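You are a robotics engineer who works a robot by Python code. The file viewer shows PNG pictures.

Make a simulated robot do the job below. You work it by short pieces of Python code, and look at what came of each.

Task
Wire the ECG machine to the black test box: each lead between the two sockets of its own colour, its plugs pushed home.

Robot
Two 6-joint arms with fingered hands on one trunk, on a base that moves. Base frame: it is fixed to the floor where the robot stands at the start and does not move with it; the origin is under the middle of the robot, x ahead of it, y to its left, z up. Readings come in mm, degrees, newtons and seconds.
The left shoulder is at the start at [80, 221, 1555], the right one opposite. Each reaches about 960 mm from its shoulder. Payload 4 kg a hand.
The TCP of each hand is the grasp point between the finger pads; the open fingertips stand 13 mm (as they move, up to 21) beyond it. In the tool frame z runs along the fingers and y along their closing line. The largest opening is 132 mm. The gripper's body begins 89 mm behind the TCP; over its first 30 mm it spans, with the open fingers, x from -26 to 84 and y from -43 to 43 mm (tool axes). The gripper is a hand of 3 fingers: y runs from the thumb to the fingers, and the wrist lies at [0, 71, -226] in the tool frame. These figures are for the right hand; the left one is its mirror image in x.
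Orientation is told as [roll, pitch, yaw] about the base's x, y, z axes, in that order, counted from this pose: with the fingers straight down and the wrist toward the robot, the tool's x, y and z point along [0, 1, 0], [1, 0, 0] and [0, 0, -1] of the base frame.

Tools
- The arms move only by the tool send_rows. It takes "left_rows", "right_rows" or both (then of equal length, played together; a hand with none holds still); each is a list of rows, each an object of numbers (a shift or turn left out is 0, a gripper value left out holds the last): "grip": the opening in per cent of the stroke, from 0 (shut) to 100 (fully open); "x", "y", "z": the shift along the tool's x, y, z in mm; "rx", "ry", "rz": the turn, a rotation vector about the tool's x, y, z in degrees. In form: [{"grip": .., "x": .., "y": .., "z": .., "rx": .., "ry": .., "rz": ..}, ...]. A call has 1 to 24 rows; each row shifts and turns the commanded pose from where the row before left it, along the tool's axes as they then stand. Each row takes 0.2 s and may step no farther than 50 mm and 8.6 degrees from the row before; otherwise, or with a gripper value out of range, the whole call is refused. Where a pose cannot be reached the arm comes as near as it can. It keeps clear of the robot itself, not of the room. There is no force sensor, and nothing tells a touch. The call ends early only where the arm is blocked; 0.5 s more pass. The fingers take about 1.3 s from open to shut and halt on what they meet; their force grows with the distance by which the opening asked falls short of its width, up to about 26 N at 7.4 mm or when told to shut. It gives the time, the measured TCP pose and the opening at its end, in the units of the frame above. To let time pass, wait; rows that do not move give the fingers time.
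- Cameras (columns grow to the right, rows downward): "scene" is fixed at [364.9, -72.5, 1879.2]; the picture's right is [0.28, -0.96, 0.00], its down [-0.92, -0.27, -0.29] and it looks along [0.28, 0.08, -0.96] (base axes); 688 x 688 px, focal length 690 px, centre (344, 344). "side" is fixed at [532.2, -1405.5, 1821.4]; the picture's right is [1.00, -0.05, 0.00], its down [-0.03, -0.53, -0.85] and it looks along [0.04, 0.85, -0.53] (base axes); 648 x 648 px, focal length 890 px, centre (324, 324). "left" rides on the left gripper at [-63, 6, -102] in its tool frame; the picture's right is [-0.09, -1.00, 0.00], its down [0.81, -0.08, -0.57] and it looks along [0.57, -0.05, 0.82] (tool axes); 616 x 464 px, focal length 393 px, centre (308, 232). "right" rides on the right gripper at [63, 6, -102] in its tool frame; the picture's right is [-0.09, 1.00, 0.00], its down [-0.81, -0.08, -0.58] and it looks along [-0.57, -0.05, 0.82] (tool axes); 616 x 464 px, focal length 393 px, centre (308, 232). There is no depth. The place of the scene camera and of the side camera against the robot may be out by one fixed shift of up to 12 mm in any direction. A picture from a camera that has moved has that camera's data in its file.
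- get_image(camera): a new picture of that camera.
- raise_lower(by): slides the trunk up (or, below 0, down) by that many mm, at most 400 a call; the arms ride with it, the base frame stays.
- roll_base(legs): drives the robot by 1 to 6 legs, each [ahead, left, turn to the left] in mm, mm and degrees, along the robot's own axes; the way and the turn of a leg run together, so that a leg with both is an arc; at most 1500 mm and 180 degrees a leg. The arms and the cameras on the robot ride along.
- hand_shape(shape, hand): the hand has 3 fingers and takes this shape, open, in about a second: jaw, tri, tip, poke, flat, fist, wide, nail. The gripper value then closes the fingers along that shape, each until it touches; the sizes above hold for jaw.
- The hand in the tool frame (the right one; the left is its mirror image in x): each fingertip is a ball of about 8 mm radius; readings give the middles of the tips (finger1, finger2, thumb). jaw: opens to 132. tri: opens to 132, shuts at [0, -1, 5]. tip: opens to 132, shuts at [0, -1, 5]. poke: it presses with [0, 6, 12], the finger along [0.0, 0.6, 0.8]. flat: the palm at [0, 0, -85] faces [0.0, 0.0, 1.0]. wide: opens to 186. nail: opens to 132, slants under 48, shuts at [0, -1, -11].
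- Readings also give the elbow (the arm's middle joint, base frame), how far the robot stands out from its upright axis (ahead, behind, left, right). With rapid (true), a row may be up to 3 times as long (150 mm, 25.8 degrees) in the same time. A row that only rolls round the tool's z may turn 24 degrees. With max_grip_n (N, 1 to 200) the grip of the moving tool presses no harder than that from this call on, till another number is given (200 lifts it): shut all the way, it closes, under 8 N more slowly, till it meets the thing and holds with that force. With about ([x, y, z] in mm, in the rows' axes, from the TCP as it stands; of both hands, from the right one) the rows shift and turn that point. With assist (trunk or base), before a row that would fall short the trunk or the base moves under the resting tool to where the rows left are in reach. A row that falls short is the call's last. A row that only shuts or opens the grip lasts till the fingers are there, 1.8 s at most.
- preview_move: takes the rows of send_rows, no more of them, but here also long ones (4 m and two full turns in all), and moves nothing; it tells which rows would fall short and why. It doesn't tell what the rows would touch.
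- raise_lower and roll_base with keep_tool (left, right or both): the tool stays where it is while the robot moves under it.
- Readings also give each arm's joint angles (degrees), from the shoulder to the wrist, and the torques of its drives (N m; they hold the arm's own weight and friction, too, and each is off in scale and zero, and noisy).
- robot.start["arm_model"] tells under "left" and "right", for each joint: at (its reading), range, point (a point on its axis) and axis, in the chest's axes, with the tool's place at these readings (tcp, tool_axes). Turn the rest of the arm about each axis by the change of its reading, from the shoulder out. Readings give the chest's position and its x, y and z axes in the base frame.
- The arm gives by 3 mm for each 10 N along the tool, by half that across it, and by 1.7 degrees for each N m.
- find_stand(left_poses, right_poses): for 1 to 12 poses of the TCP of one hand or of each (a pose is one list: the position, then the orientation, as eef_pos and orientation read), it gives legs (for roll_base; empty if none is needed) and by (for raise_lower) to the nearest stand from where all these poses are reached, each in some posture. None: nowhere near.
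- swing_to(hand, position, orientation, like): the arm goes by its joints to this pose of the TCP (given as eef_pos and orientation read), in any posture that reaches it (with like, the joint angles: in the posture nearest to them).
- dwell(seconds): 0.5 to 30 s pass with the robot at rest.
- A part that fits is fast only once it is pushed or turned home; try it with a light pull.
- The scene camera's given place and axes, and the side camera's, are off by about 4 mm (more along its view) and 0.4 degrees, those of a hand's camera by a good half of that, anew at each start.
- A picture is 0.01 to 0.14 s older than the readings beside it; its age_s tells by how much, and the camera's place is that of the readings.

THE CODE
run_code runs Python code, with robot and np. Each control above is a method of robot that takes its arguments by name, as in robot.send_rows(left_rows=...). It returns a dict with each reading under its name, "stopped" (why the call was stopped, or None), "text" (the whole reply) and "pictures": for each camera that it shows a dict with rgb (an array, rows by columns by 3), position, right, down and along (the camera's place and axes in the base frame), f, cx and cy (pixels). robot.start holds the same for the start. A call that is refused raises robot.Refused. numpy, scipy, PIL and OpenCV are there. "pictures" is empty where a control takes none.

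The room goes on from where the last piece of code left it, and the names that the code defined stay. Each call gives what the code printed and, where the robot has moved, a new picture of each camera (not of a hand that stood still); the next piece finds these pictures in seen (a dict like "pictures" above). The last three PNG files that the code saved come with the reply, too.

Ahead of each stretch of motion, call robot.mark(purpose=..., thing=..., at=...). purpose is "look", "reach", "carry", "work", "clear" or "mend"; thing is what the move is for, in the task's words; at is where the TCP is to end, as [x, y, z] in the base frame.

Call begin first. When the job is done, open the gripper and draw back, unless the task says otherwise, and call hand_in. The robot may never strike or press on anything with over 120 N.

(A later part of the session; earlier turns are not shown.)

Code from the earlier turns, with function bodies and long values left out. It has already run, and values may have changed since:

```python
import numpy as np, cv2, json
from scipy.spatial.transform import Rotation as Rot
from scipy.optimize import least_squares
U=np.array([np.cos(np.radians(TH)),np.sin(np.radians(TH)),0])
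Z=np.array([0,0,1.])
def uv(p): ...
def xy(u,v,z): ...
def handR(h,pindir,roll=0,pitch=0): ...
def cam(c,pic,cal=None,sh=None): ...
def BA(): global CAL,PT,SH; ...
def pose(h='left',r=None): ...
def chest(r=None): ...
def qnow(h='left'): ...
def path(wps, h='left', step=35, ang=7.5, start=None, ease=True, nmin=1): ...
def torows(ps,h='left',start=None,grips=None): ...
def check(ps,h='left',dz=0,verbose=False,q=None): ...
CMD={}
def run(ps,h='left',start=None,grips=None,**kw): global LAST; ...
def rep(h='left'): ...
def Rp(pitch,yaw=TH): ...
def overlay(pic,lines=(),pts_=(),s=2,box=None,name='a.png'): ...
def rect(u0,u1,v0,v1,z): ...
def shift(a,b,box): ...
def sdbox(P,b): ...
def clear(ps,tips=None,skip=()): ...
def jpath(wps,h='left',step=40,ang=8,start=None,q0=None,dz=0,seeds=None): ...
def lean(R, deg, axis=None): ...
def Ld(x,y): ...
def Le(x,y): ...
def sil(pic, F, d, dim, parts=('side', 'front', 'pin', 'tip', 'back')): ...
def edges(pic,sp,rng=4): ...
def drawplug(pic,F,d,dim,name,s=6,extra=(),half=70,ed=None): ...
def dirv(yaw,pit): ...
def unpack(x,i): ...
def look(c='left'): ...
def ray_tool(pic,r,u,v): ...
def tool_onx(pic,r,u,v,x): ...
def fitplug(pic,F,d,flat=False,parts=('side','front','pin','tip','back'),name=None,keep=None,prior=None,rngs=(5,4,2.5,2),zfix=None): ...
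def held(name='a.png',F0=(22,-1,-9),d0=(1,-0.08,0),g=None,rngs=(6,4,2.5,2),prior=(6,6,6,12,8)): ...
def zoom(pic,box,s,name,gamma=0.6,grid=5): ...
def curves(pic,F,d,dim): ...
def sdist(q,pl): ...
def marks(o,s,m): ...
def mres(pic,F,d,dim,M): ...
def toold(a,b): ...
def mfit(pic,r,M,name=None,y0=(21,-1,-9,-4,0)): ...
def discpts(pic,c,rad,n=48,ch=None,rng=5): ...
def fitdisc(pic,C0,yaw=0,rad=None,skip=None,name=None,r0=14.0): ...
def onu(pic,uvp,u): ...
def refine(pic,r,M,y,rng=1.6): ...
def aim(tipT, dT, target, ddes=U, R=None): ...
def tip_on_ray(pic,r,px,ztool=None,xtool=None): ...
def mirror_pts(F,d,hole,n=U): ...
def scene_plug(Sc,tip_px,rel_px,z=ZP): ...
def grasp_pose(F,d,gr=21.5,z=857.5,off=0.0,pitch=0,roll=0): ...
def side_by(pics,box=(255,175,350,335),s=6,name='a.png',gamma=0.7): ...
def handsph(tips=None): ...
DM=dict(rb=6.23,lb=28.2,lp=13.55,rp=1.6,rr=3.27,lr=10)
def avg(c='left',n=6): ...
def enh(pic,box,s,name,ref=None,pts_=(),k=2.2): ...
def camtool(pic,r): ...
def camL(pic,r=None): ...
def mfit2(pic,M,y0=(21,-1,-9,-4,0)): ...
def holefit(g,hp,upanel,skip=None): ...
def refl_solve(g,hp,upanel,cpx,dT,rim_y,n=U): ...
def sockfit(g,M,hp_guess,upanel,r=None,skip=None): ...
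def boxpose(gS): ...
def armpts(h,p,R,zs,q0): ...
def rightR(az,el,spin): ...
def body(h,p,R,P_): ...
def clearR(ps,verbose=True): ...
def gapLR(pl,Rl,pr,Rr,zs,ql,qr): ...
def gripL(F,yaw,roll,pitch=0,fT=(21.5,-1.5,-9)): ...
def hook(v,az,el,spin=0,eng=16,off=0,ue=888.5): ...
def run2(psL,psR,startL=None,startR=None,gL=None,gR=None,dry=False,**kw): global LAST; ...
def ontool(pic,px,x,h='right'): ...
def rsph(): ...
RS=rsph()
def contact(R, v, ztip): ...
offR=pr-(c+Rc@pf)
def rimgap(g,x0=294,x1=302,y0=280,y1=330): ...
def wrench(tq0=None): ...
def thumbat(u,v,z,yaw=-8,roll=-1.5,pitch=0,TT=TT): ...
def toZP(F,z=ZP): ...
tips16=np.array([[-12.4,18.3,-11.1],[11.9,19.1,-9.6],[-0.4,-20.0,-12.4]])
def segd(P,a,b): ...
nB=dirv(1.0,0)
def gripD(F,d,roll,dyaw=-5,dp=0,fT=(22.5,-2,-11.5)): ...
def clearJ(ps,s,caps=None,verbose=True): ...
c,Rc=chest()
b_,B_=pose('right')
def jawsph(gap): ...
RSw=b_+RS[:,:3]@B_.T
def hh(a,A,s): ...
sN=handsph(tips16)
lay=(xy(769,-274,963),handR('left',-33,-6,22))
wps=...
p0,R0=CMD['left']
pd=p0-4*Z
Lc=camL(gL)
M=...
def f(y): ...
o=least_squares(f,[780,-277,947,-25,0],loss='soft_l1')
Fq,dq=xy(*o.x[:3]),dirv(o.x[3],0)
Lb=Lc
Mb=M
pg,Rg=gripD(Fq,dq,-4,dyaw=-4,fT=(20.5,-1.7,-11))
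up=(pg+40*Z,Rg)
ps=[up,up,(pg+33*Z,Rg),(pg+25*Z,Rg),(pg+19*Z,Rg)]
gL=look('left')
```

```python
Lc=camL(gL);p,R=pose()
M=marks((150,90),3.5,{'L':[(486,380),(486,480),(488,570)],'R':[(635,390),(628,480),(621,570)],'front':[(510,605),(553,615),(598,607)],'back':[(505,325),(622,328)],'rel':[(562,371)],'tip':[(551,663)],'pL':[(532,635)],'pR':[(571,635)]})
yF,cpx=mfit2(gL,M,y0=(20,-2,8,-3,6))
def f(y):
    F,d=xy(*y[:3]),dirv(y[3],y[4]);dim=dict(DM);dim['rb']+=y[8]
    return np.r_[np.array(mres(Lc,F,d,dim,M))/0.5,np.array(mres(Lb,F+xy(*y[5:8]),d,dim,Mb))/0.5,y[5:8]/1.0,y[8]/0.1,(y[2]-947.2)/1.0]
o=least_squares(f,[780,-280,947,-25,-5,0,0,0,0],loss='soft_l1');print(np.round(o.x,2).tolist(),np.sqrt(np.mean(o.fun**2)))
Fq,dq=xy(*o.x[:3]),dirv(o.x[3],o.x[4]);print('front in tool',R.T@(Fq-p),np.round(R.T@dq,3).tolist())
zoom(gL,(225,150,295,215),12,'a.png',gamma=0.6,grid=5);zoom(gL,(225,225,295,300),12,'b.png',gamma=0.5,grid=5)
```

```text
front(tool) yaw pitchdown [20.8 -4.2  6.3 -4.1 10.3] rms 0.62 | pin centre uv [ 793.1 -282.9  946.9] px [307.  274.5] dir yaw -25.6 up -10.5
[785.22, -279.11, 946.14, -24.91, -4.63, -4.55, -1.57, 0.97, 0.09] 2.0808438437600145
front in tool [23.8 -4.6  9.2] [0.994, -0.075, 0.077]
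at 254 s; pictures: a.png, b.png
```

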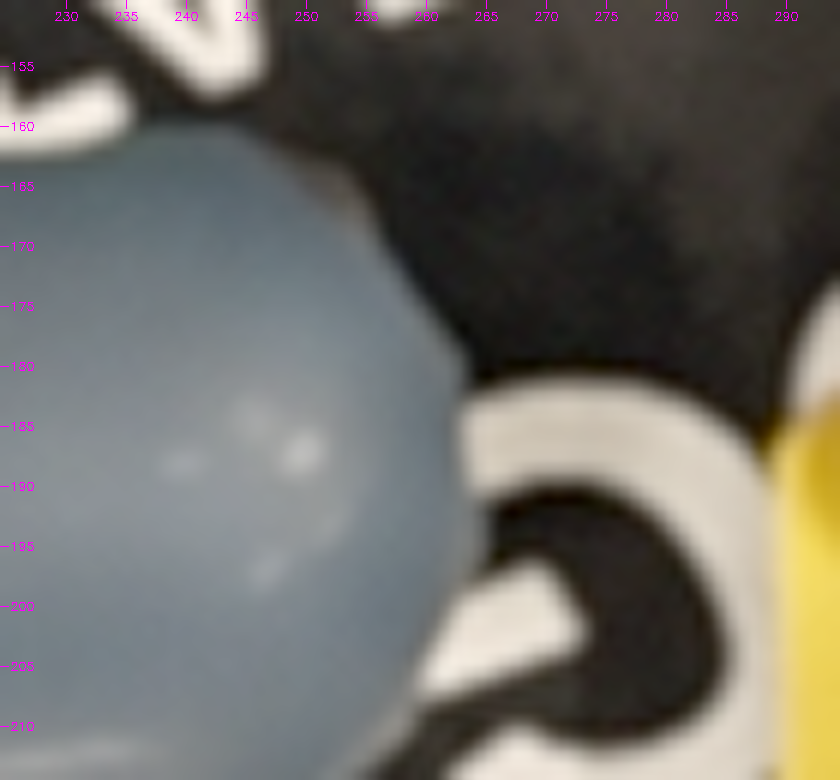

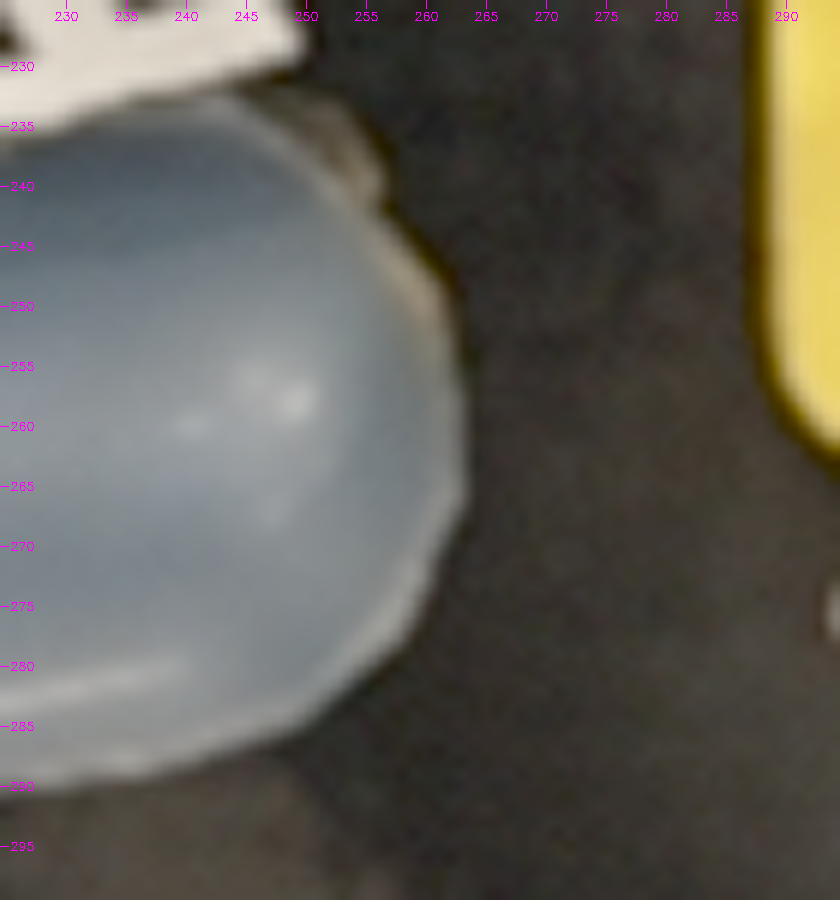

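```python
g=look('left');print(shift(gL,g,(285,175,335,270)))
Fq=p+R@np.array([22.5,-4.4,8.3]);dq=dirv(-25.2,0)
pg,Rg=gripD(Fq,dq,-4,dyaw=-3.5,dp=-1.5,fT=(20.3,-1.8,-11));pg[2]=935.6;print(uv(pg))
ps=path([(pg,Rg)],step=7,ang=4)
run(ps)
gL=look('left');zoom(gL,(232,145,392,335),5,'c.png',gamma=0.8,grid=10)
```

```text
([-0.11999999731779099, -0.019999999552965164], 0.998)
[ 764.8 -271.   935.6]
t 258.1 uv [ 764.7 -270.5  938.6] ori [-1.1, -3.8, -103.8] gap 21.7 err [-0.08, 0.52, 3.0] rot [0.28, 0.17, -0.21] 
  q [-1.1, 24.6, 0.0, 84.2, -33.8, -93.8, -118.5] tq [-2.2, 15.75, -0.6, 3.95, 0.3, 0.2, 0.19] tips [[-12.0, 18.0, -11.7], [12.1, 18.2, -11.0], [0.2, -17.9, -11.9]] chest z 1420.2
at 259 s; pictures: scene, left, side, c.png
```

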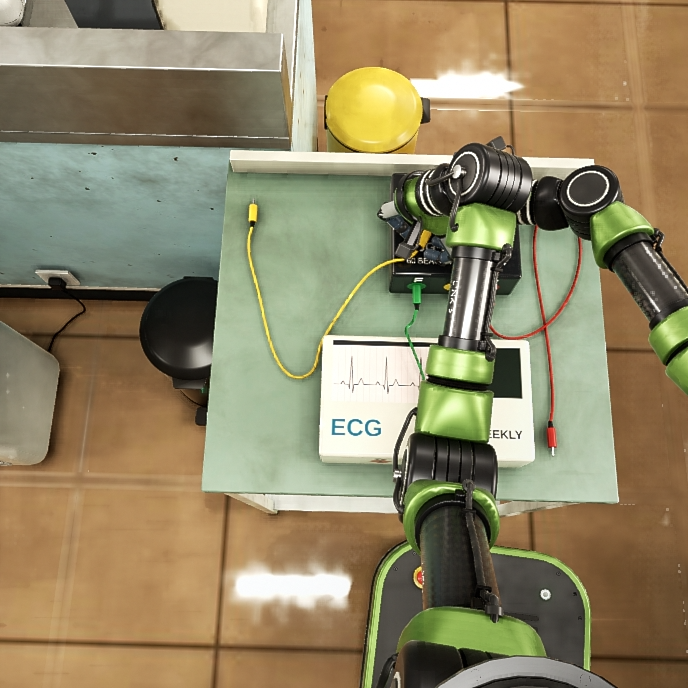

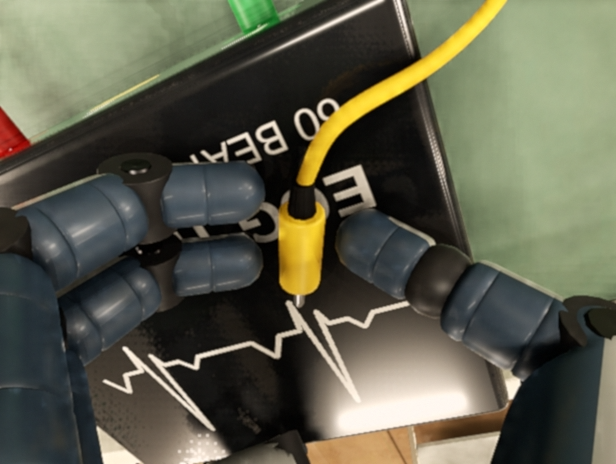

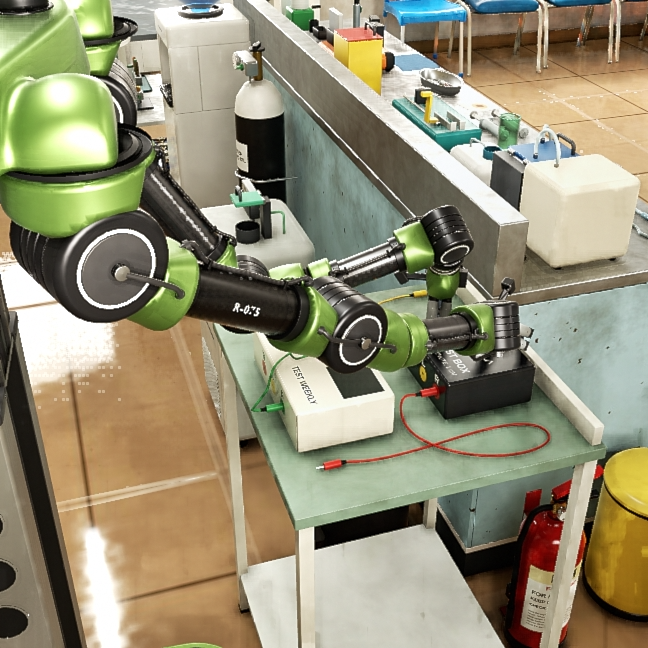

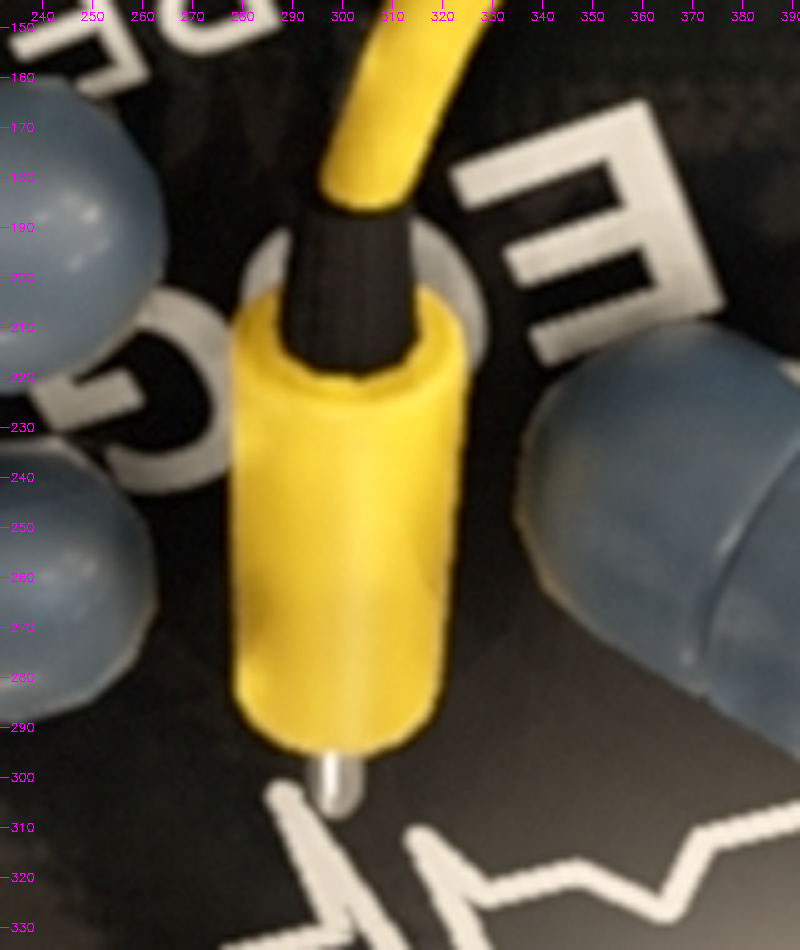

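```python
M=marks((232,145),5,{'L':[(231,350),(232,520),(234,680)],'R':[(468,370),(456,520),(442,680)],'front':[(265,733),(330,754),(405,740)],'back':[(255,297),(445,300)],'rel':[(350,374)],'tip':[(334,820)],'pL':[(304,780)],'pR':[(364,780)]})
yF,cpx=mfit2(gL,M)
assert 17.5<yF[0]<22
pg,Rg=CMD['left']
run([(pg,Rg),(pg+5*Z,Rg),(pg+11*Z,Rg)],start=CMD['left'],grips=[0,None,None],max_grip_n=5)
g1=look('left')
LAST=robot.send_rows(left_rows=[dict(grip=0)],max_grip_n=12);rep()
g2=look('left')
side_by([gL,g1,g2],box=(262,160,342,330),s=5,name='b.png',gamma=0.75)
```

```text
front(tool) yaw pitchdown [20.4 -1.5 -8.5 -3.2  8. ] rms 0.49 | pin centre uv [ 794.4 -283.7  944.6] px [298.2 303.7] dir yaw -25.9 up -9.3
t 262.1 uv [ 765.4 -272.4  947.7] ori [-1.4, -3.9, -103.8] gap 9.0 err [0.65, -1.43, 1.1] rot [0.18, -0.13, -0.21] 
  q [-1.2, 25.0, 0.0, 85.0, -33.9, -95.2, -119.4] tq [-0.94, 18.62, -0.73, 6.29, -0.31, -0.16, -0.03] tips [[-11.5, 11.6, -11.2], [12.5, 12.6, -10.7], [0.1, -13.3, -12.6]] chest z 1420.1
t 263.1 uv [ 765.5 -272.3  947.8] ori [-1.4, -3.9, -103.8] gap 8.7 err [0.67, -1.33, 1.2] rot [0.18, -0.13, -0.21] 
  q [-1.1, 25.0, 0.0, 85.0, -33.9, -95.2, -119.4] tq [-1.04, 17.86, -0.52, 5.89, -0.33, -0.04, 0.02] tips [[-12.3, 10.9, -10.5], [11.5, 10.2, -11.1], [0.3, -11.1, -12.7]] chest z 1420.1
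at 264 s; pictures: scene, left, side, b.png
```

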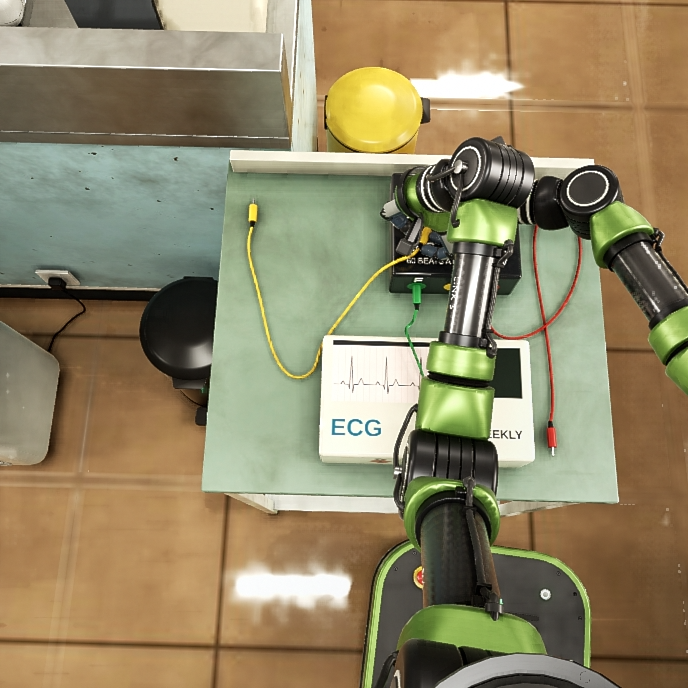

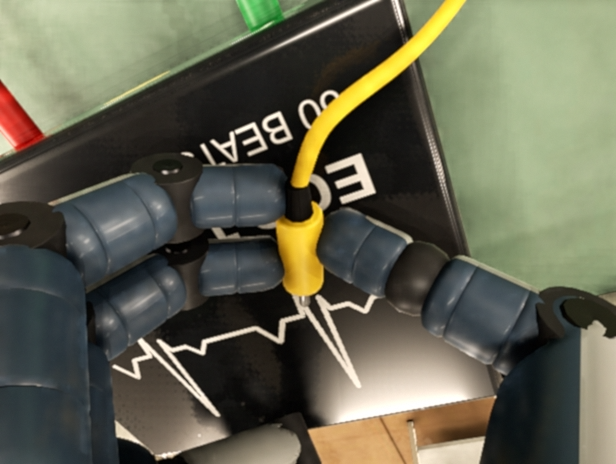

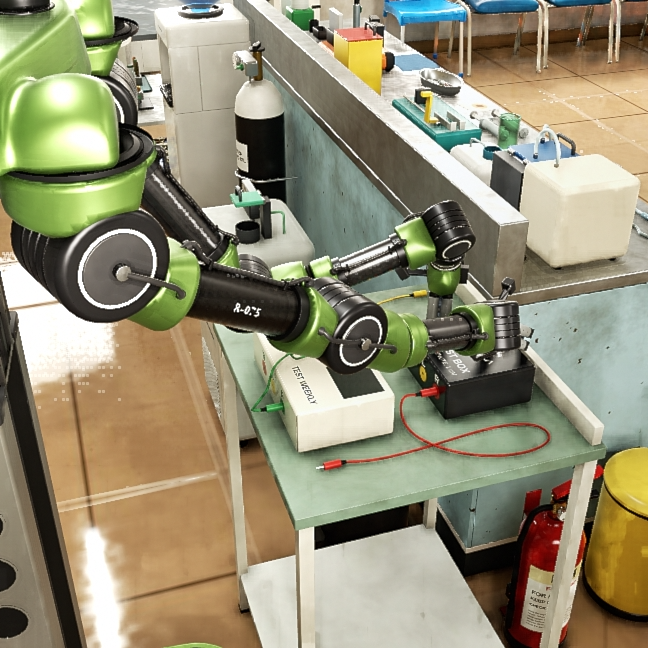

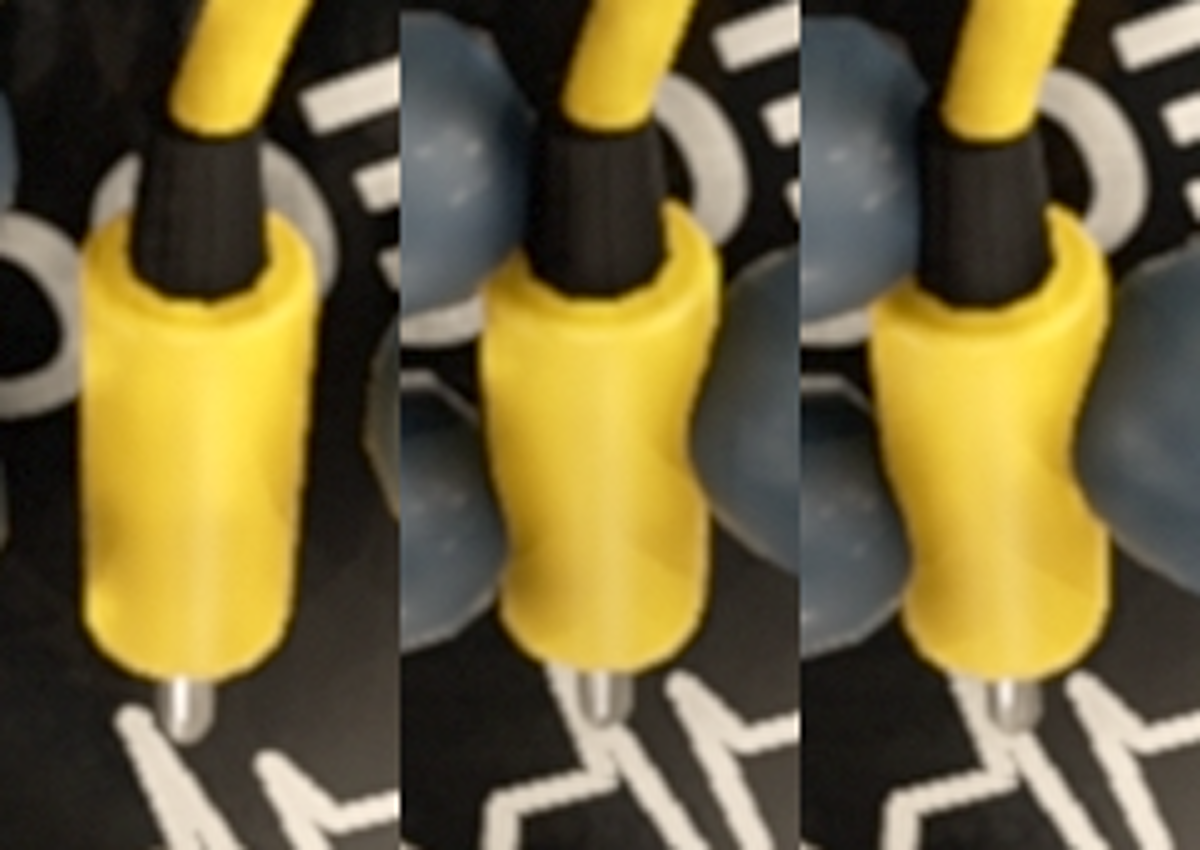

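```python
import time
gs_=[]
for i in range(4):
    r_=robot.get_image(camera='left');gs_.append(r_['pictures']['left']);print(r_['text'][:40].replace('\n',' '),shift(g2,gs_[-1],(285,278,322,312)),shift(g2,gs_[-1],(280,178,325,228)))
    time.sleep(1.0)
gL=gs_[-1]
zoom(gL,(252,160,352,330),6,'a.png',gamma=0.75,grid=10)
```

```text
taken ([-0.009999999776482582, 0.03999999910593033], 1.0) ([-0.03999999910593033, 0.009999999776482582], 1.0)
taken ([-0.05000000074505806, 0.07999999821186066], 1.0) ([-0.029999999329447746, 0.05999999865889549], 0.999)
taken ([-0.009999999776482582, 0.07999999821186066], 1.0) ([-0.05999999865889549, 0.05000000074505806], 0.999)
taken ([-0.33000001311302185, -0.7400000095367432], 0.988) ([0.6000000238418579, -0.699999988079071], 0.989)
at 269 s; pictures: a.png
```

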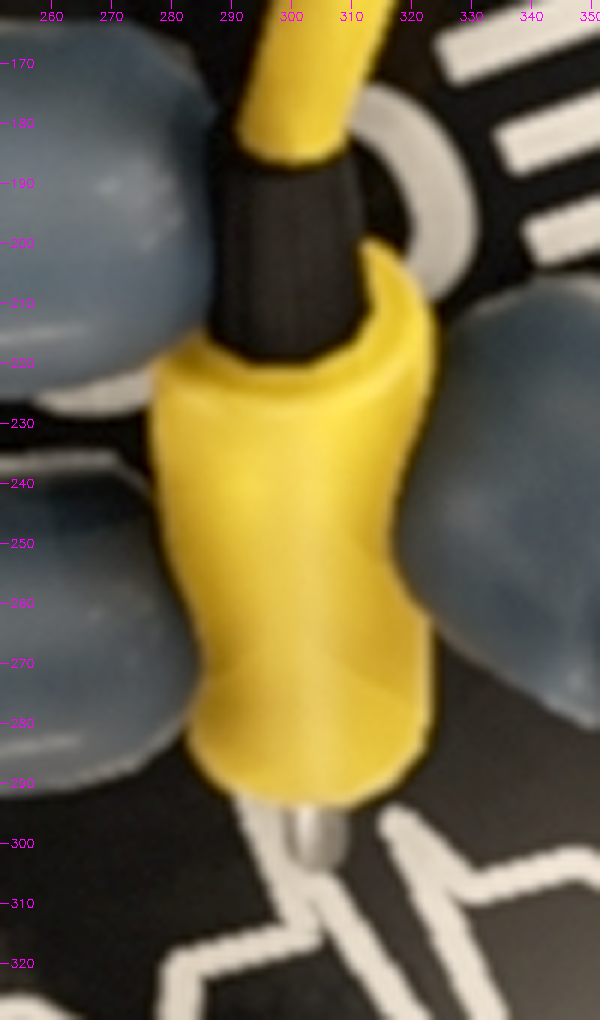

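```python
M=marks((252,160),6,{'L':[(149,410),(160,520),(189,740)],'R':[(436,330),(433,640),(432,700)],'front':[(215,778),(270,803),(330,808),(395,778)],'back':[(385,242),(420,285)],'rel':[(275,368)],'tip':[(321,873)],'pL':[(290,830)],'pR':[(350,830)]})
yF,cpx=mfit2(gL,M,y0=(20,-2,-8,-6,12))
for i in range(8):
    g=look('left');print(shift(gL,g,(285,278,322,312))[0],shift(gL,g,(280,178,325,228))[0])
    time.sleep(0.3)
```

```text
front(tool) yaw pitchdown [18.6 -2.6 -9.2 -7.1 11.5] rms 0.31 | pin centre uv [ 794.3 -282.9  953.6] px [304.6 299.9] dir yaw -22.1 up -13.3
[0.029999999329447746, 0.10999999940395355] [-0.38999998569488525, 0.1599999964237213]
[0.019999999552965164, 0.11999999731779099] [-0.36000001430511475, 0.1599999964237213]
[0.009999999776482582, 0.09000000357627869] [-0.38999998569488525, 0.18000000715255737]
[0.029999999329447746, 0.09000000357627869] [-0.38999998569488525, 0.14000000059604645]
[0.019999999552965164, 0.07000000029802322] [-0.38999998569488525, 0.17000000178813934]
[0.0, 0.10000000149011612] [-0.36000001430511475, 0.1599999964237213]
[-0.14000000059604645, -0.029999999329447746] [-1.059999942779541, 0.6200000047683716]
[-0.10000000149011612, 0.12999999523162842] [-1.6299999952316284, 1.1399999856948853]
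at 275 s; pictures: none, as the robot has not moved
```

```python
p0,R0=CMD['left']
Rn=handR('left',-27,0,-9)@Rot.from_euler('x',-4,degrees=True).as_matrix()
sh=xy(-8,8,0)
pd=p0+sh-8.5*Z;pn=pd+R0@np.array([0,0,-11.])-Rn@np.array([-1.5,0,-11.])+7*Z
print('hand-hand',hh(pn-9*Z,Rn,sN),hh(pn,Rn,sN));check([(pd,R0),(pn,Rn)])
print(gapLR(pn-9*Z,Rn,b_-offR,B_,c[2],qnow('left'),qnow('right'))[0])
assert hh(pn-9*Z,Rn,sN)>8
robot.mark(purpose='mend',thing='yellow lead plug, gripped anew on the test box',at=[float(x) for x in pn])
run([(p0+0.6*sh-3*Z,R0),(pd,R0),(pd,R0)]+path([(pn,Rn)],start=(pd,R0),step=5,ang=4.5),start=CMD['left'],grips=[None,None,16]+[None]*5)
gL=look('left');zoom(gL,(242,150,362,330),6,'a.png',gamma=0.75,grid=10)
```

```text
hand-hand 29.047554587266646 26.915328162758186
check: rows 2 margin 16.1 max joint step 7.3 err 0.0 end q [  -1.5   28.9   77.8  -37.2  -98.9 -121.1]
26.625328564915492
t 278.1 uv [ 754.6 -262.7  945.3] ori [-9.2, -3.7, -101.5] gap 20.8 err [-2.27, 0.34, 0.3] rot [0.2, -0.16, -0.31] 
  q [-1.7, 28.2, 0.0, 79.3, -37.6, -99.5, -121.2] tq [-1.37, 19.31, -0.51, 5.65, -0.39, -0.21, 0.03] tips [[-12.5, 17.8, -11.0], [12.4, 18.1, -10.6], [0.6, -19.9, -12.1]] chest z 1420.1
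at 278 s; pictures: scene, left, side, a.png
```

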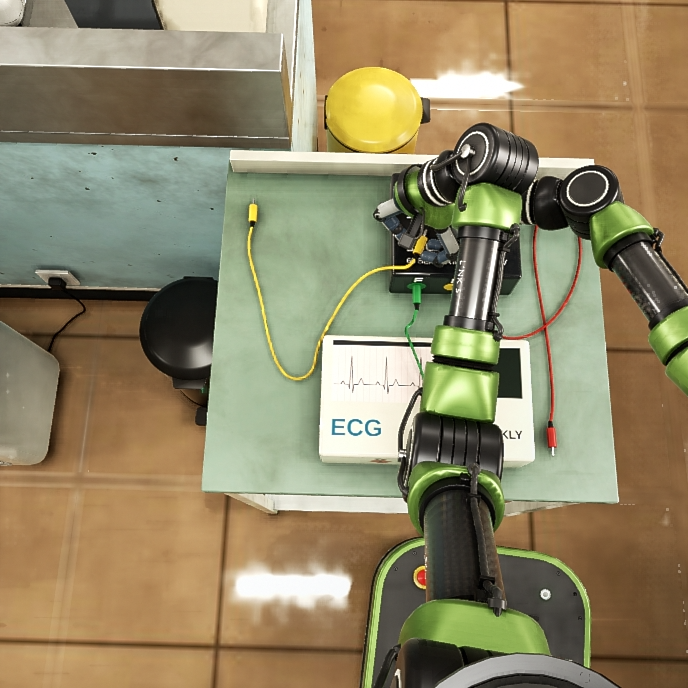

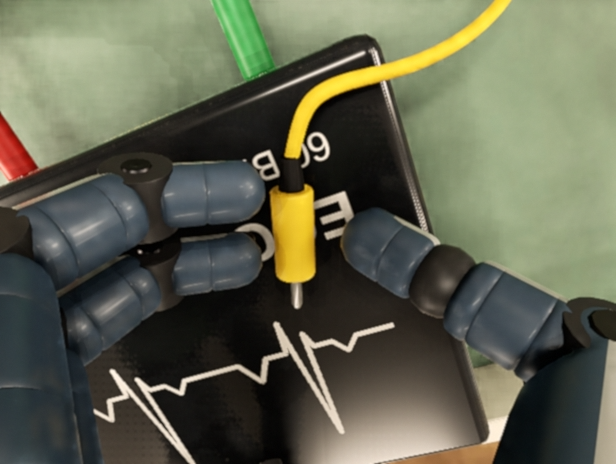

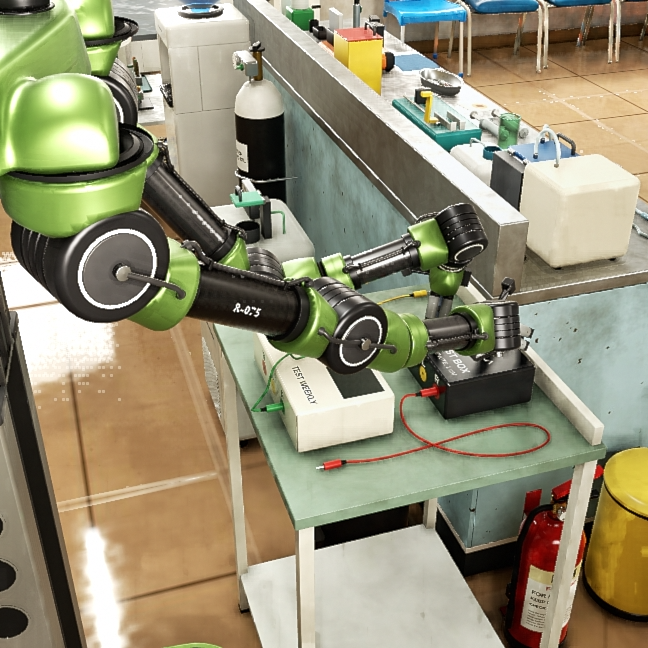

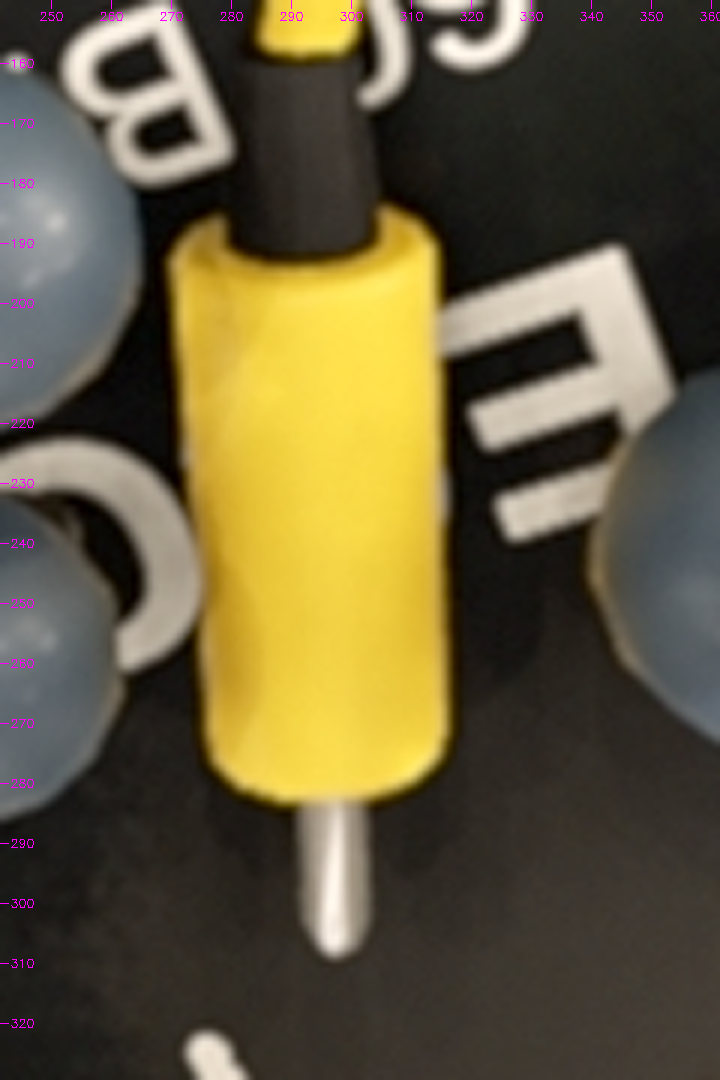

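```python
M=marks((242,150),6,{'L':[(170,280),(187,500),(205,720)],'R':[(443,280),(447,500),(450,710)],'front':[(225,783),(300,804),(380,796),(430,770)],'back':[(205,217),(415,213)],'rel':[(303,262)],'tip':[(335,960)],'pL':[(296,840),(299,900)],'pR':[(369,840),(372,900)]})
yF,cpx=mfit2(gL,M,y0=(17,0,-6,-6,-6))
p,R=pose();F=p+R@yF[:3];d=R@toold(yF[3],yF[4]);print(uv(F),uv(F-28.2*d))
g=look('left');print(shift(gL,g,(275,175,320,310)))
```

```text
front(tool) yaw pitchdown [19.  -0.4 -6.8 -6.8 -8. ] rms 0.58 | pin centre uv [ 783.9 -274.8  948.6] px [297.5 304.3] dir yaw -19.4 up -1.6
[ 772.7 -270.9  948.9] [ 746.1 -261.5  949.7]
([-0.07000000029802322, -0.8100000023841858], 0.998)
at 280 s; pictures: none, as the robot has not moved
```

```python
Lc=camL(gL);ry=F-Lc['position'];Fz=Lc['position']+ry*(948.0-Lc['position'][2])/ry[2]-0.25*dirv(-19.4,0)
pg,Rg=gripD(Fz,dirv(-19.4,0),-4,dyaw=-3,dp=-1,fT=(16.0,-1.3,-10));pg[2]=936.2;print(uv(pg))
ps=path([(pg,Rg)],step=4,ang=4);print(len(ps))
run(ps)
gL=look('left');zoom(gL,(242,150,362,330),6,'a.png',gamma=0.75,grid=10)
```

```text
[ 757.3 -266.8  936.2]
4
t 284.0 uv [ 759.4 -266.6  938.9] ori [-0.4, -3.9, -97.9] gap 21.6 err [2.14, 0.14, 2.7] rot [0.15, 0.38, 0.16] 
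  q [-0.8, 24.2, 0.0, 84.8, -34.9, -96.8, -114.0] tq [-2.6, 13.63, -0.63, 3.99, 0.61, -0.36, 0.11] tips [[-12.5, 17.8, -11.0], [12.4, 18.1, -10.6], [0.6, -18.9, -13.9]] chest z 1420.2
at 284 s; pictures: scene, left, side, a.png
```

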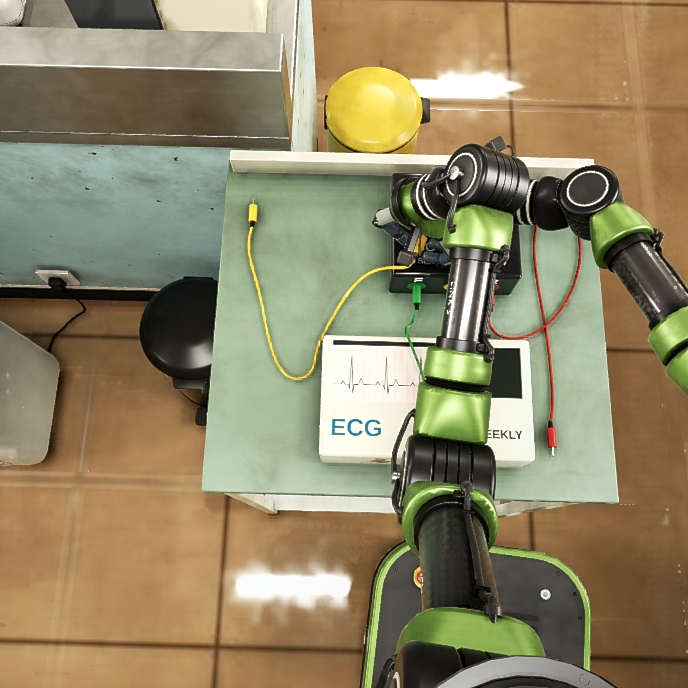

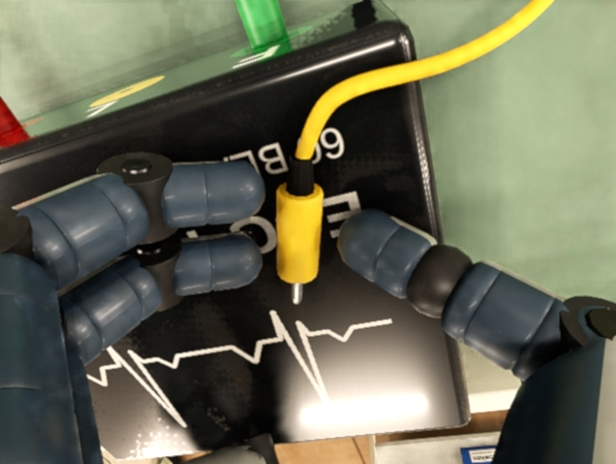

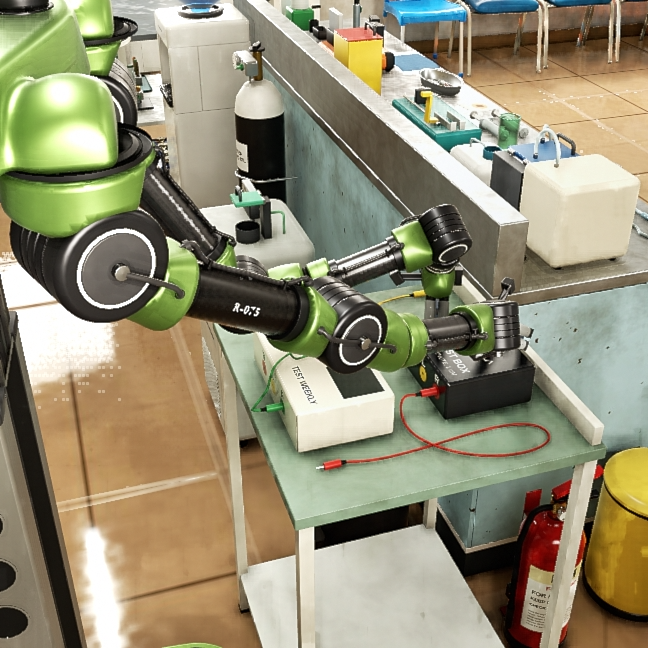

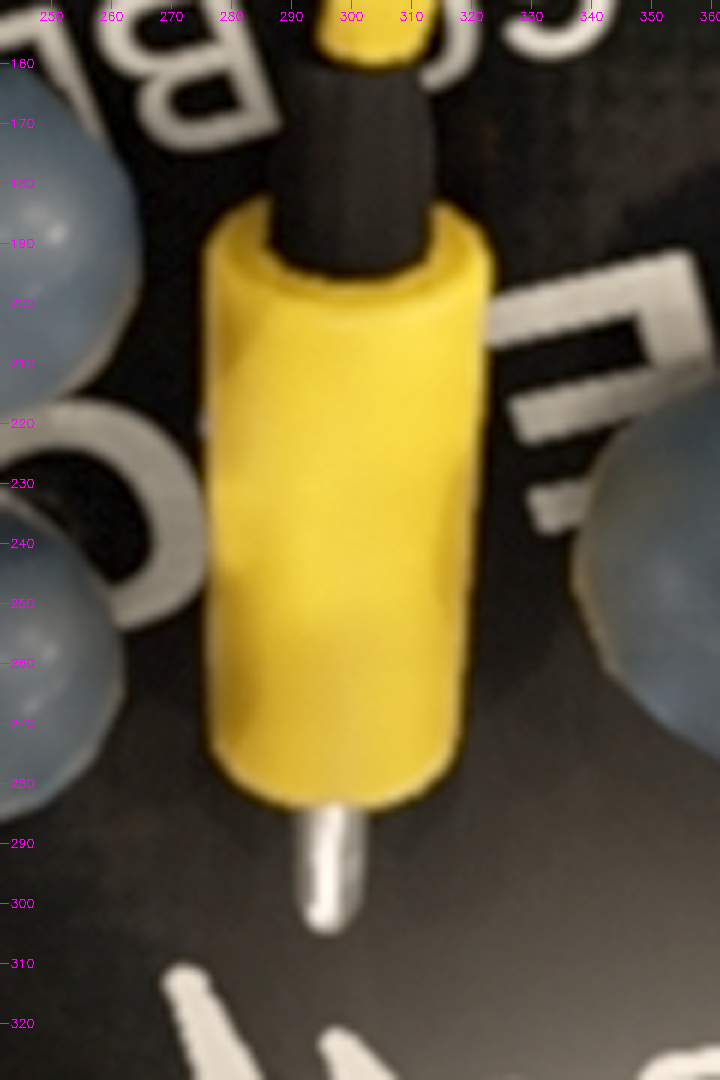

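```python
LAST=robot.send_rows(left_rows=[dict(grip=0)],max_grip_n=5);rep()
g1=look('left')
pg,Rg=CMD['left']
run([(pg+3*Z,Rg),(pg+7*Z,Rg),(pg+12*Z,Rg)],start=CMD['left'],grips=[0,0,0],max_grip_n=9)
g2=look('left')
side_by([gL,g1,g2],box=(262,150,342,320),s=5,name='b.png',gamma=0.75)
```

```text
t 287.7 uv [ 759.3 -267.6  937.5] ori [-0.6, -4.2, -98.0] gap 10.5 err [1.98, -0.86, 1.3] rot [-0.15, 0.17, 0.26] 
  q [-0.8, 24.2, 0.0, 84.7, -34.7, -96.7, -113.9] tq [-1.56, 15.4, -0.35, 4.3, 0.08, -0.36, -0.08] tips [[-12.0, 12.2, -11.4], [12.2, 11.4, -11.4], [0.1, -13.1, -14.2]] chest z 1420.1
t 289.4 uv [ 758.1 -268.9  948.8] ori [-0.7, -4.3, -97.9] gap 9.4 err [0.83, -2.11, 0.6] rot [-0.25, 0.08, 0.17] 
  q [-1.0, 24.6, 0.0, 86.0, -34.9, -98.3, -114.9] tq [-1.26, 18.39, -0.83, 6.0, -0.37, -0.14, 0.02] tips [[-12.0, 12.2, -11.4], [12.2, 11.4, -11.4], [0.1, -12.6, -13.7]] chest z 1420.1
at 290 s; pictures: scene, left, side, b.png
```

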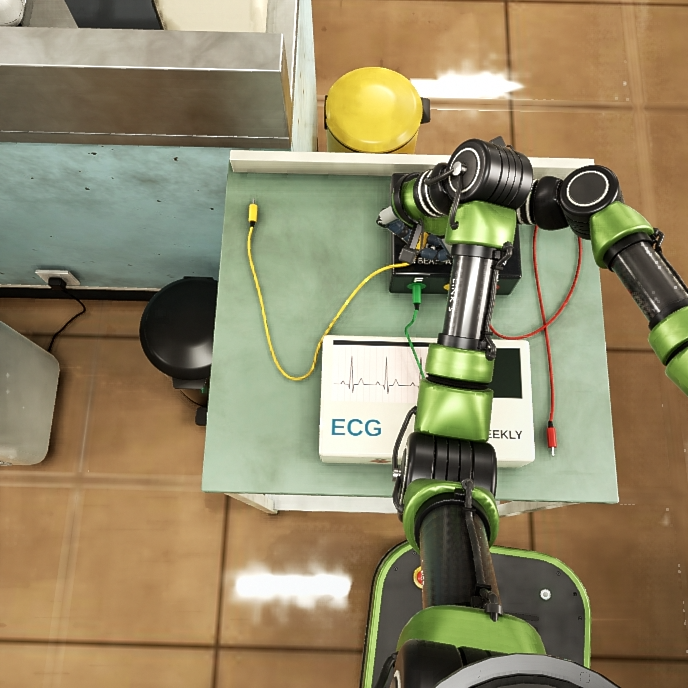

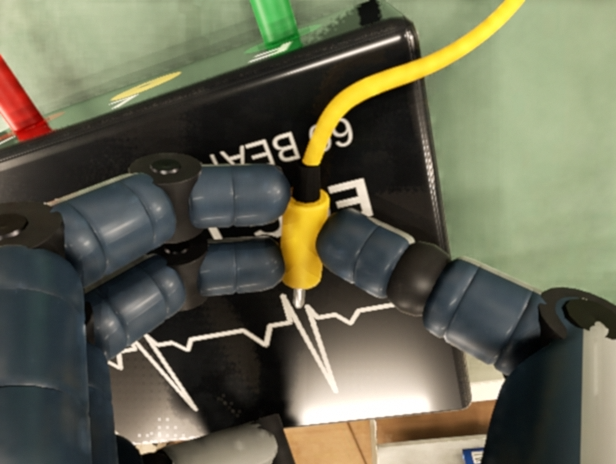

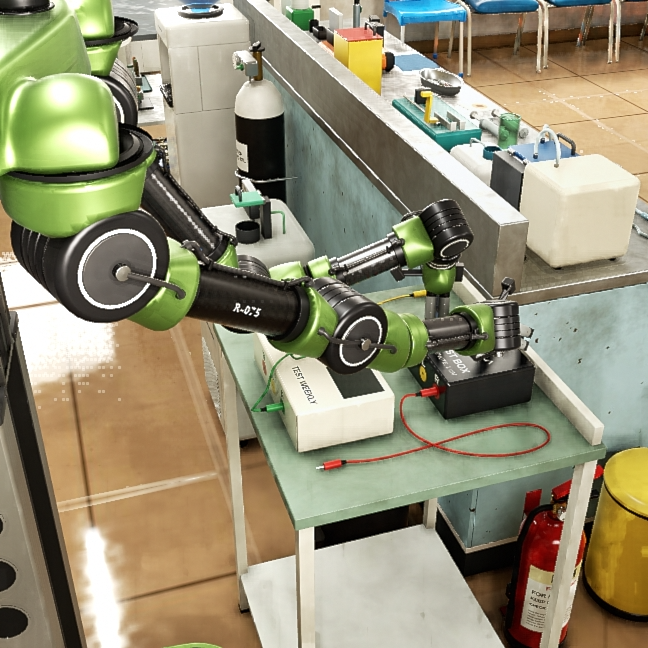

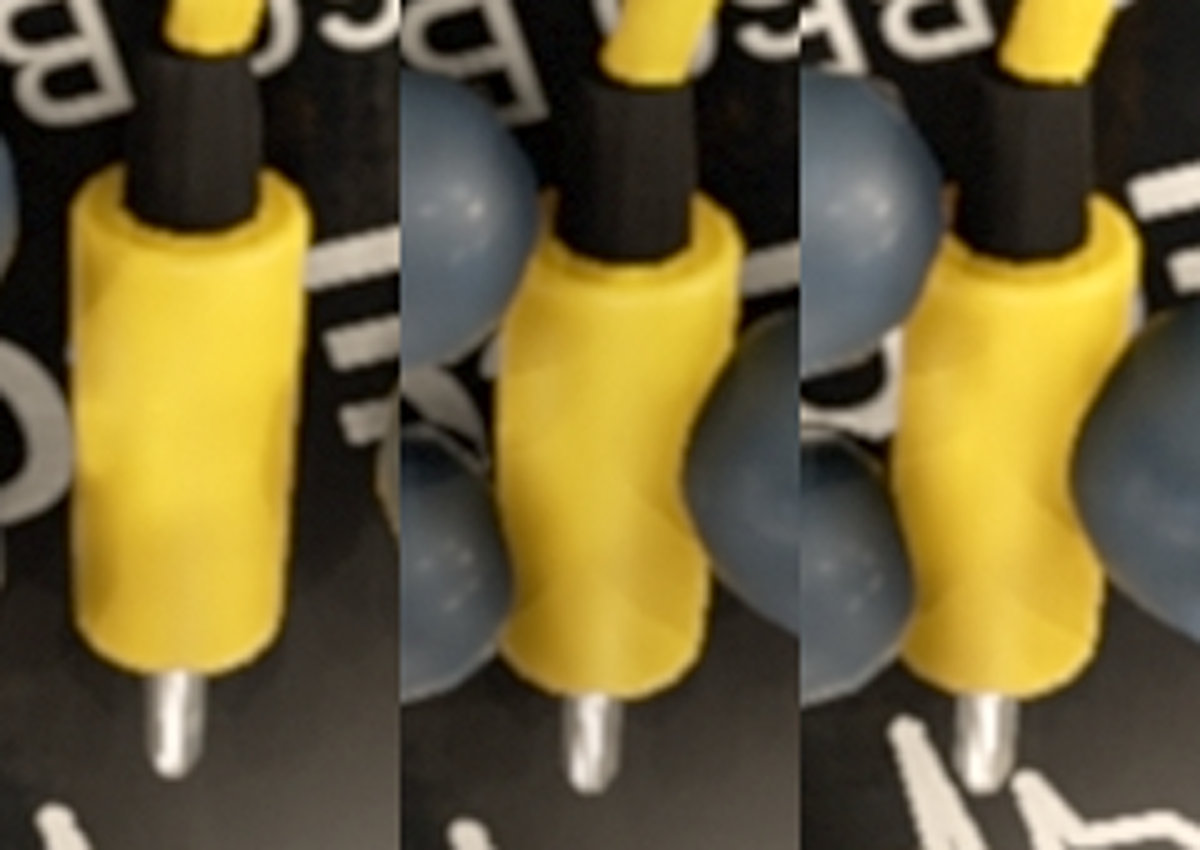

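```python
M=marks((262,150),5,{'L':[(93,450),(100,620)],'R':[(341,260),(305,590),(300,640)],'front':[(110,655),(160,688),(215,697),(275,675)],'back':[(310,200),(335,228)],'rel':[(222,262)],'tip':[(186,795)],'pL':[(155,730)],'pR':[(218,730)]})
yF,cpx=mfit2(g2,M,y0=(17,-1,-10,0,0))
dT=toold(yF[3],yF[4]);cT=yF[:3]+11.95*dT
HY=xy(717.2,-321.8,900.7)
pre,Rpre=aim(cT,dT,HY-7.5*nB,dirv(-1.5,0),handR('left',-2,-9,0));print(uv(pre))
wps=[(xy(735,-280,956),handR('left',-17,-9,5)),(xy(690,-308,956),handR('left',-8,-13,9)),(xy(677,-322,930),handR('left',-4,-12,5)),(pre,Rpre)]
ps=path(wps,step=17,ang=5);m,e,_=check(ps);clear(ps,skip=('rail','table'))
g=gapLR(pre+15*U,Rpre,b_-offR,B_,c[2],qnow('left'),qnow('right'))[0];print('gap',g)
pins=np.array([uv(a+A@cT) for a,A in ps]);print(pins[-7:])
assert m>3 and g>5 and all((q[0]<712 or q[2]>948) for q in pins)
robot.mark(purpose='carry',thing='yellow lead plug to the test box',at=[float(x) for x in pre])
run(ps)
ga=avg('left',3);gA=dict(ga);gA['rgb']=ga['rgb'].astype(np.uint8);zoom(gA,(245,160,365,360),5,'a.png',gamma=0.75,grid=10);print(shift(g2,gA,(285,170,325,290)))
```

```text
front(tool) yaw pitchdown [17.7 -1.8 -9.  -2.   0.1] rms 0.75 | pin centre uv [ 786.7 -277.6  957.3] px [299.2 303.1] dir yaw -20.5 up -0.9
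[ 680.  -323.8  891.9]
check: rows 11 margin 4.9 max joint step 4.5 err 0.0 end q [  -6.5   14.8   91.3  -32.5 -108.   -90.8]
clear {'ecg': (28.3, 8, [-12.0, 38.0, -30.0]), 'box': (14.6, 0, [-12.0, 12.0, -11.0]), 'gplug': (5.4, 10, [0.0, -36.0, -34.0]), 'rplug': (9.9, 10, [12.0, 32.0, -22.0])}
gap 16.48861930837029
[[ 730.3 -299.9  968.3]
 [ 717.5 -307.4  968.5]
 [ 709.6 -315.1  957.3]
 [ 706.  -319.3  942.1]
 [ 706.5 -320.8  925.5]
 [ 708.2 -321.7  908.9]
 [ 709.7 -321.9  900.7]]
t 293.2 uv [ 680.8 -323.   890.6] ori [0.4, -8.9, -78.9] gap 9.3 err [0.81, 0.73, -1.34] rot [0.09, 0.01, -0.06] 
  q [-6.5, 14.4, 0.0, 91.9, -32.5, -108.0, -90.7] tq [-1.42, 14.31, -0.42, 5.64, -0.31, -0.15, 0.05] tips [[-12.0, 12.2, -11.4], [12.2, 11.4, -11.4], [0.1, -12.6, -13.7]] chest z 1420.1
([-0.18000000715255737, 0.7099999785423279], 0.834)
at 294 s; pictures: scene, left, side, a.png
```

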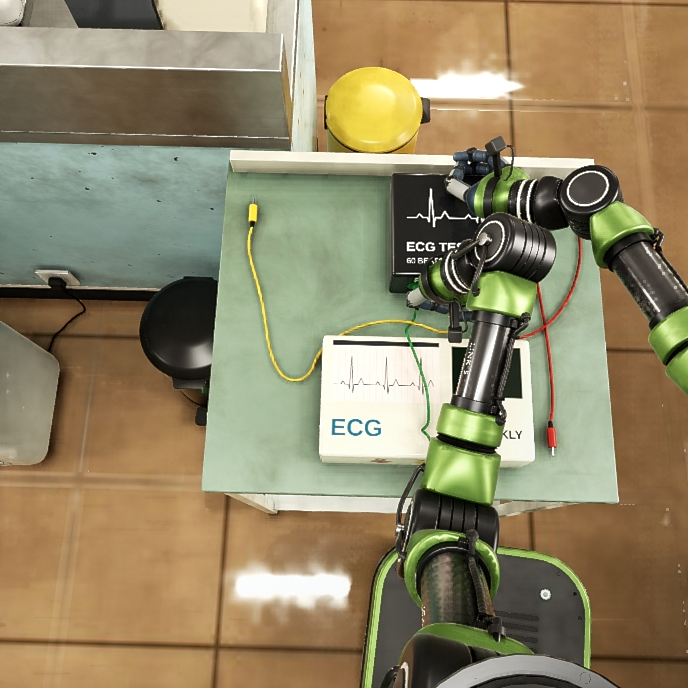

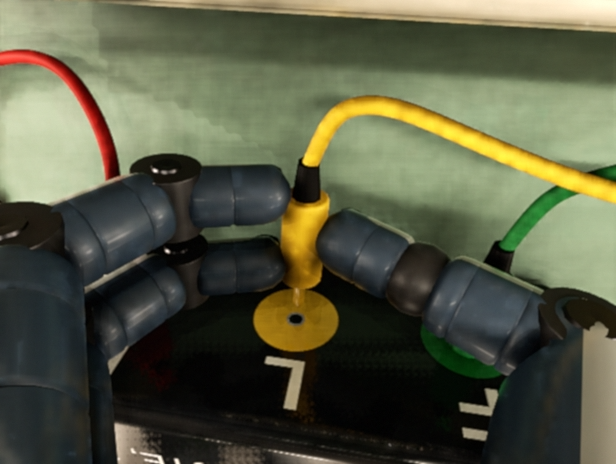

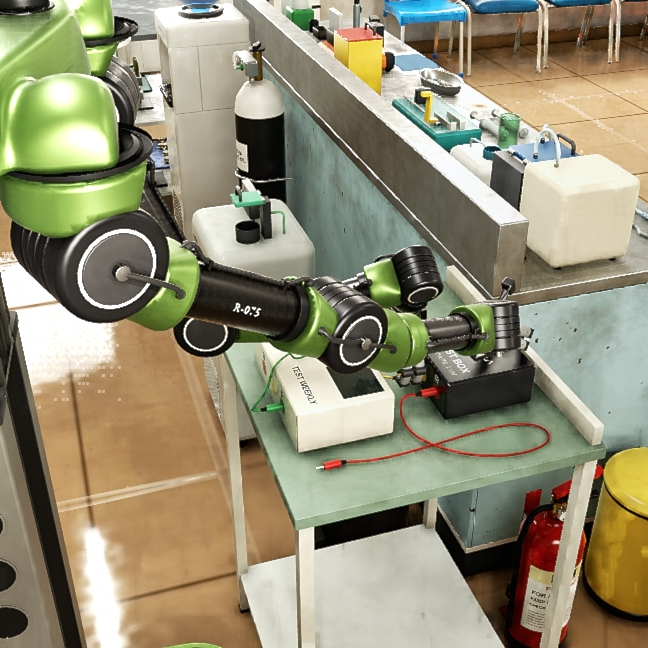

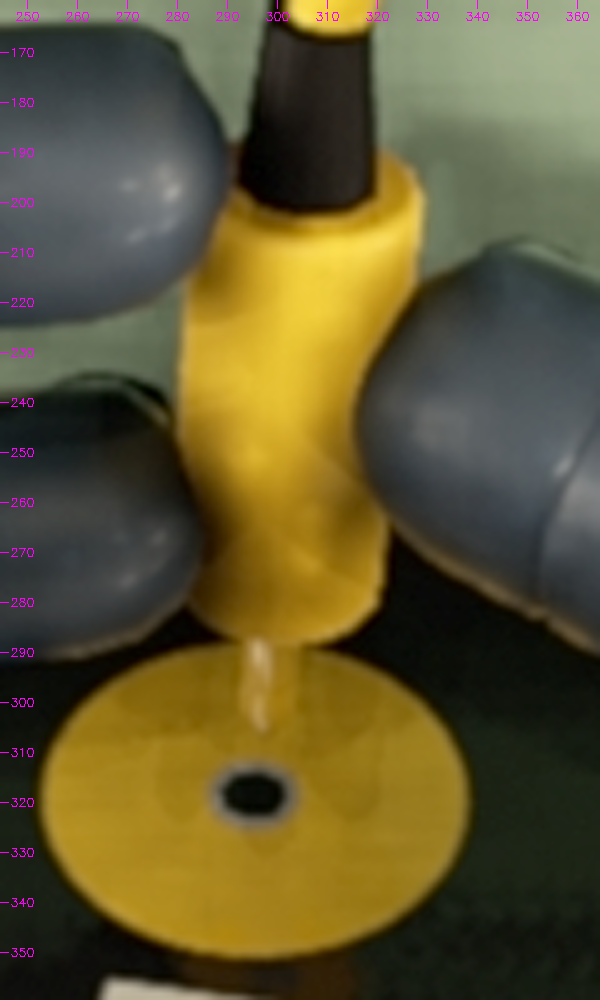

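```python
ga=avg('left',6);enh(ga,(262,282,328,354),13,'a.png',ref=(275,326,317,347),k=1.7);enh(ga,(277,288,317,328),20,'b.png',ref=(284,293,312,310),k=2.2)
H,H2=holefit(ga,(295.2,318.4),717.2,skip=lambda q:q[1]<293 and 278<q[0]<318)
```

```text
disc [716.17, -322.13, 900.14, 0.24, 13.91] rms 0.58 centre px [295.6 316.6]
hole on given plane [ 717.2 -322.3  900. ] by disc size [ 716.7 -322.2  900.5]
at 298 s; pictures: a.png, b.png
```

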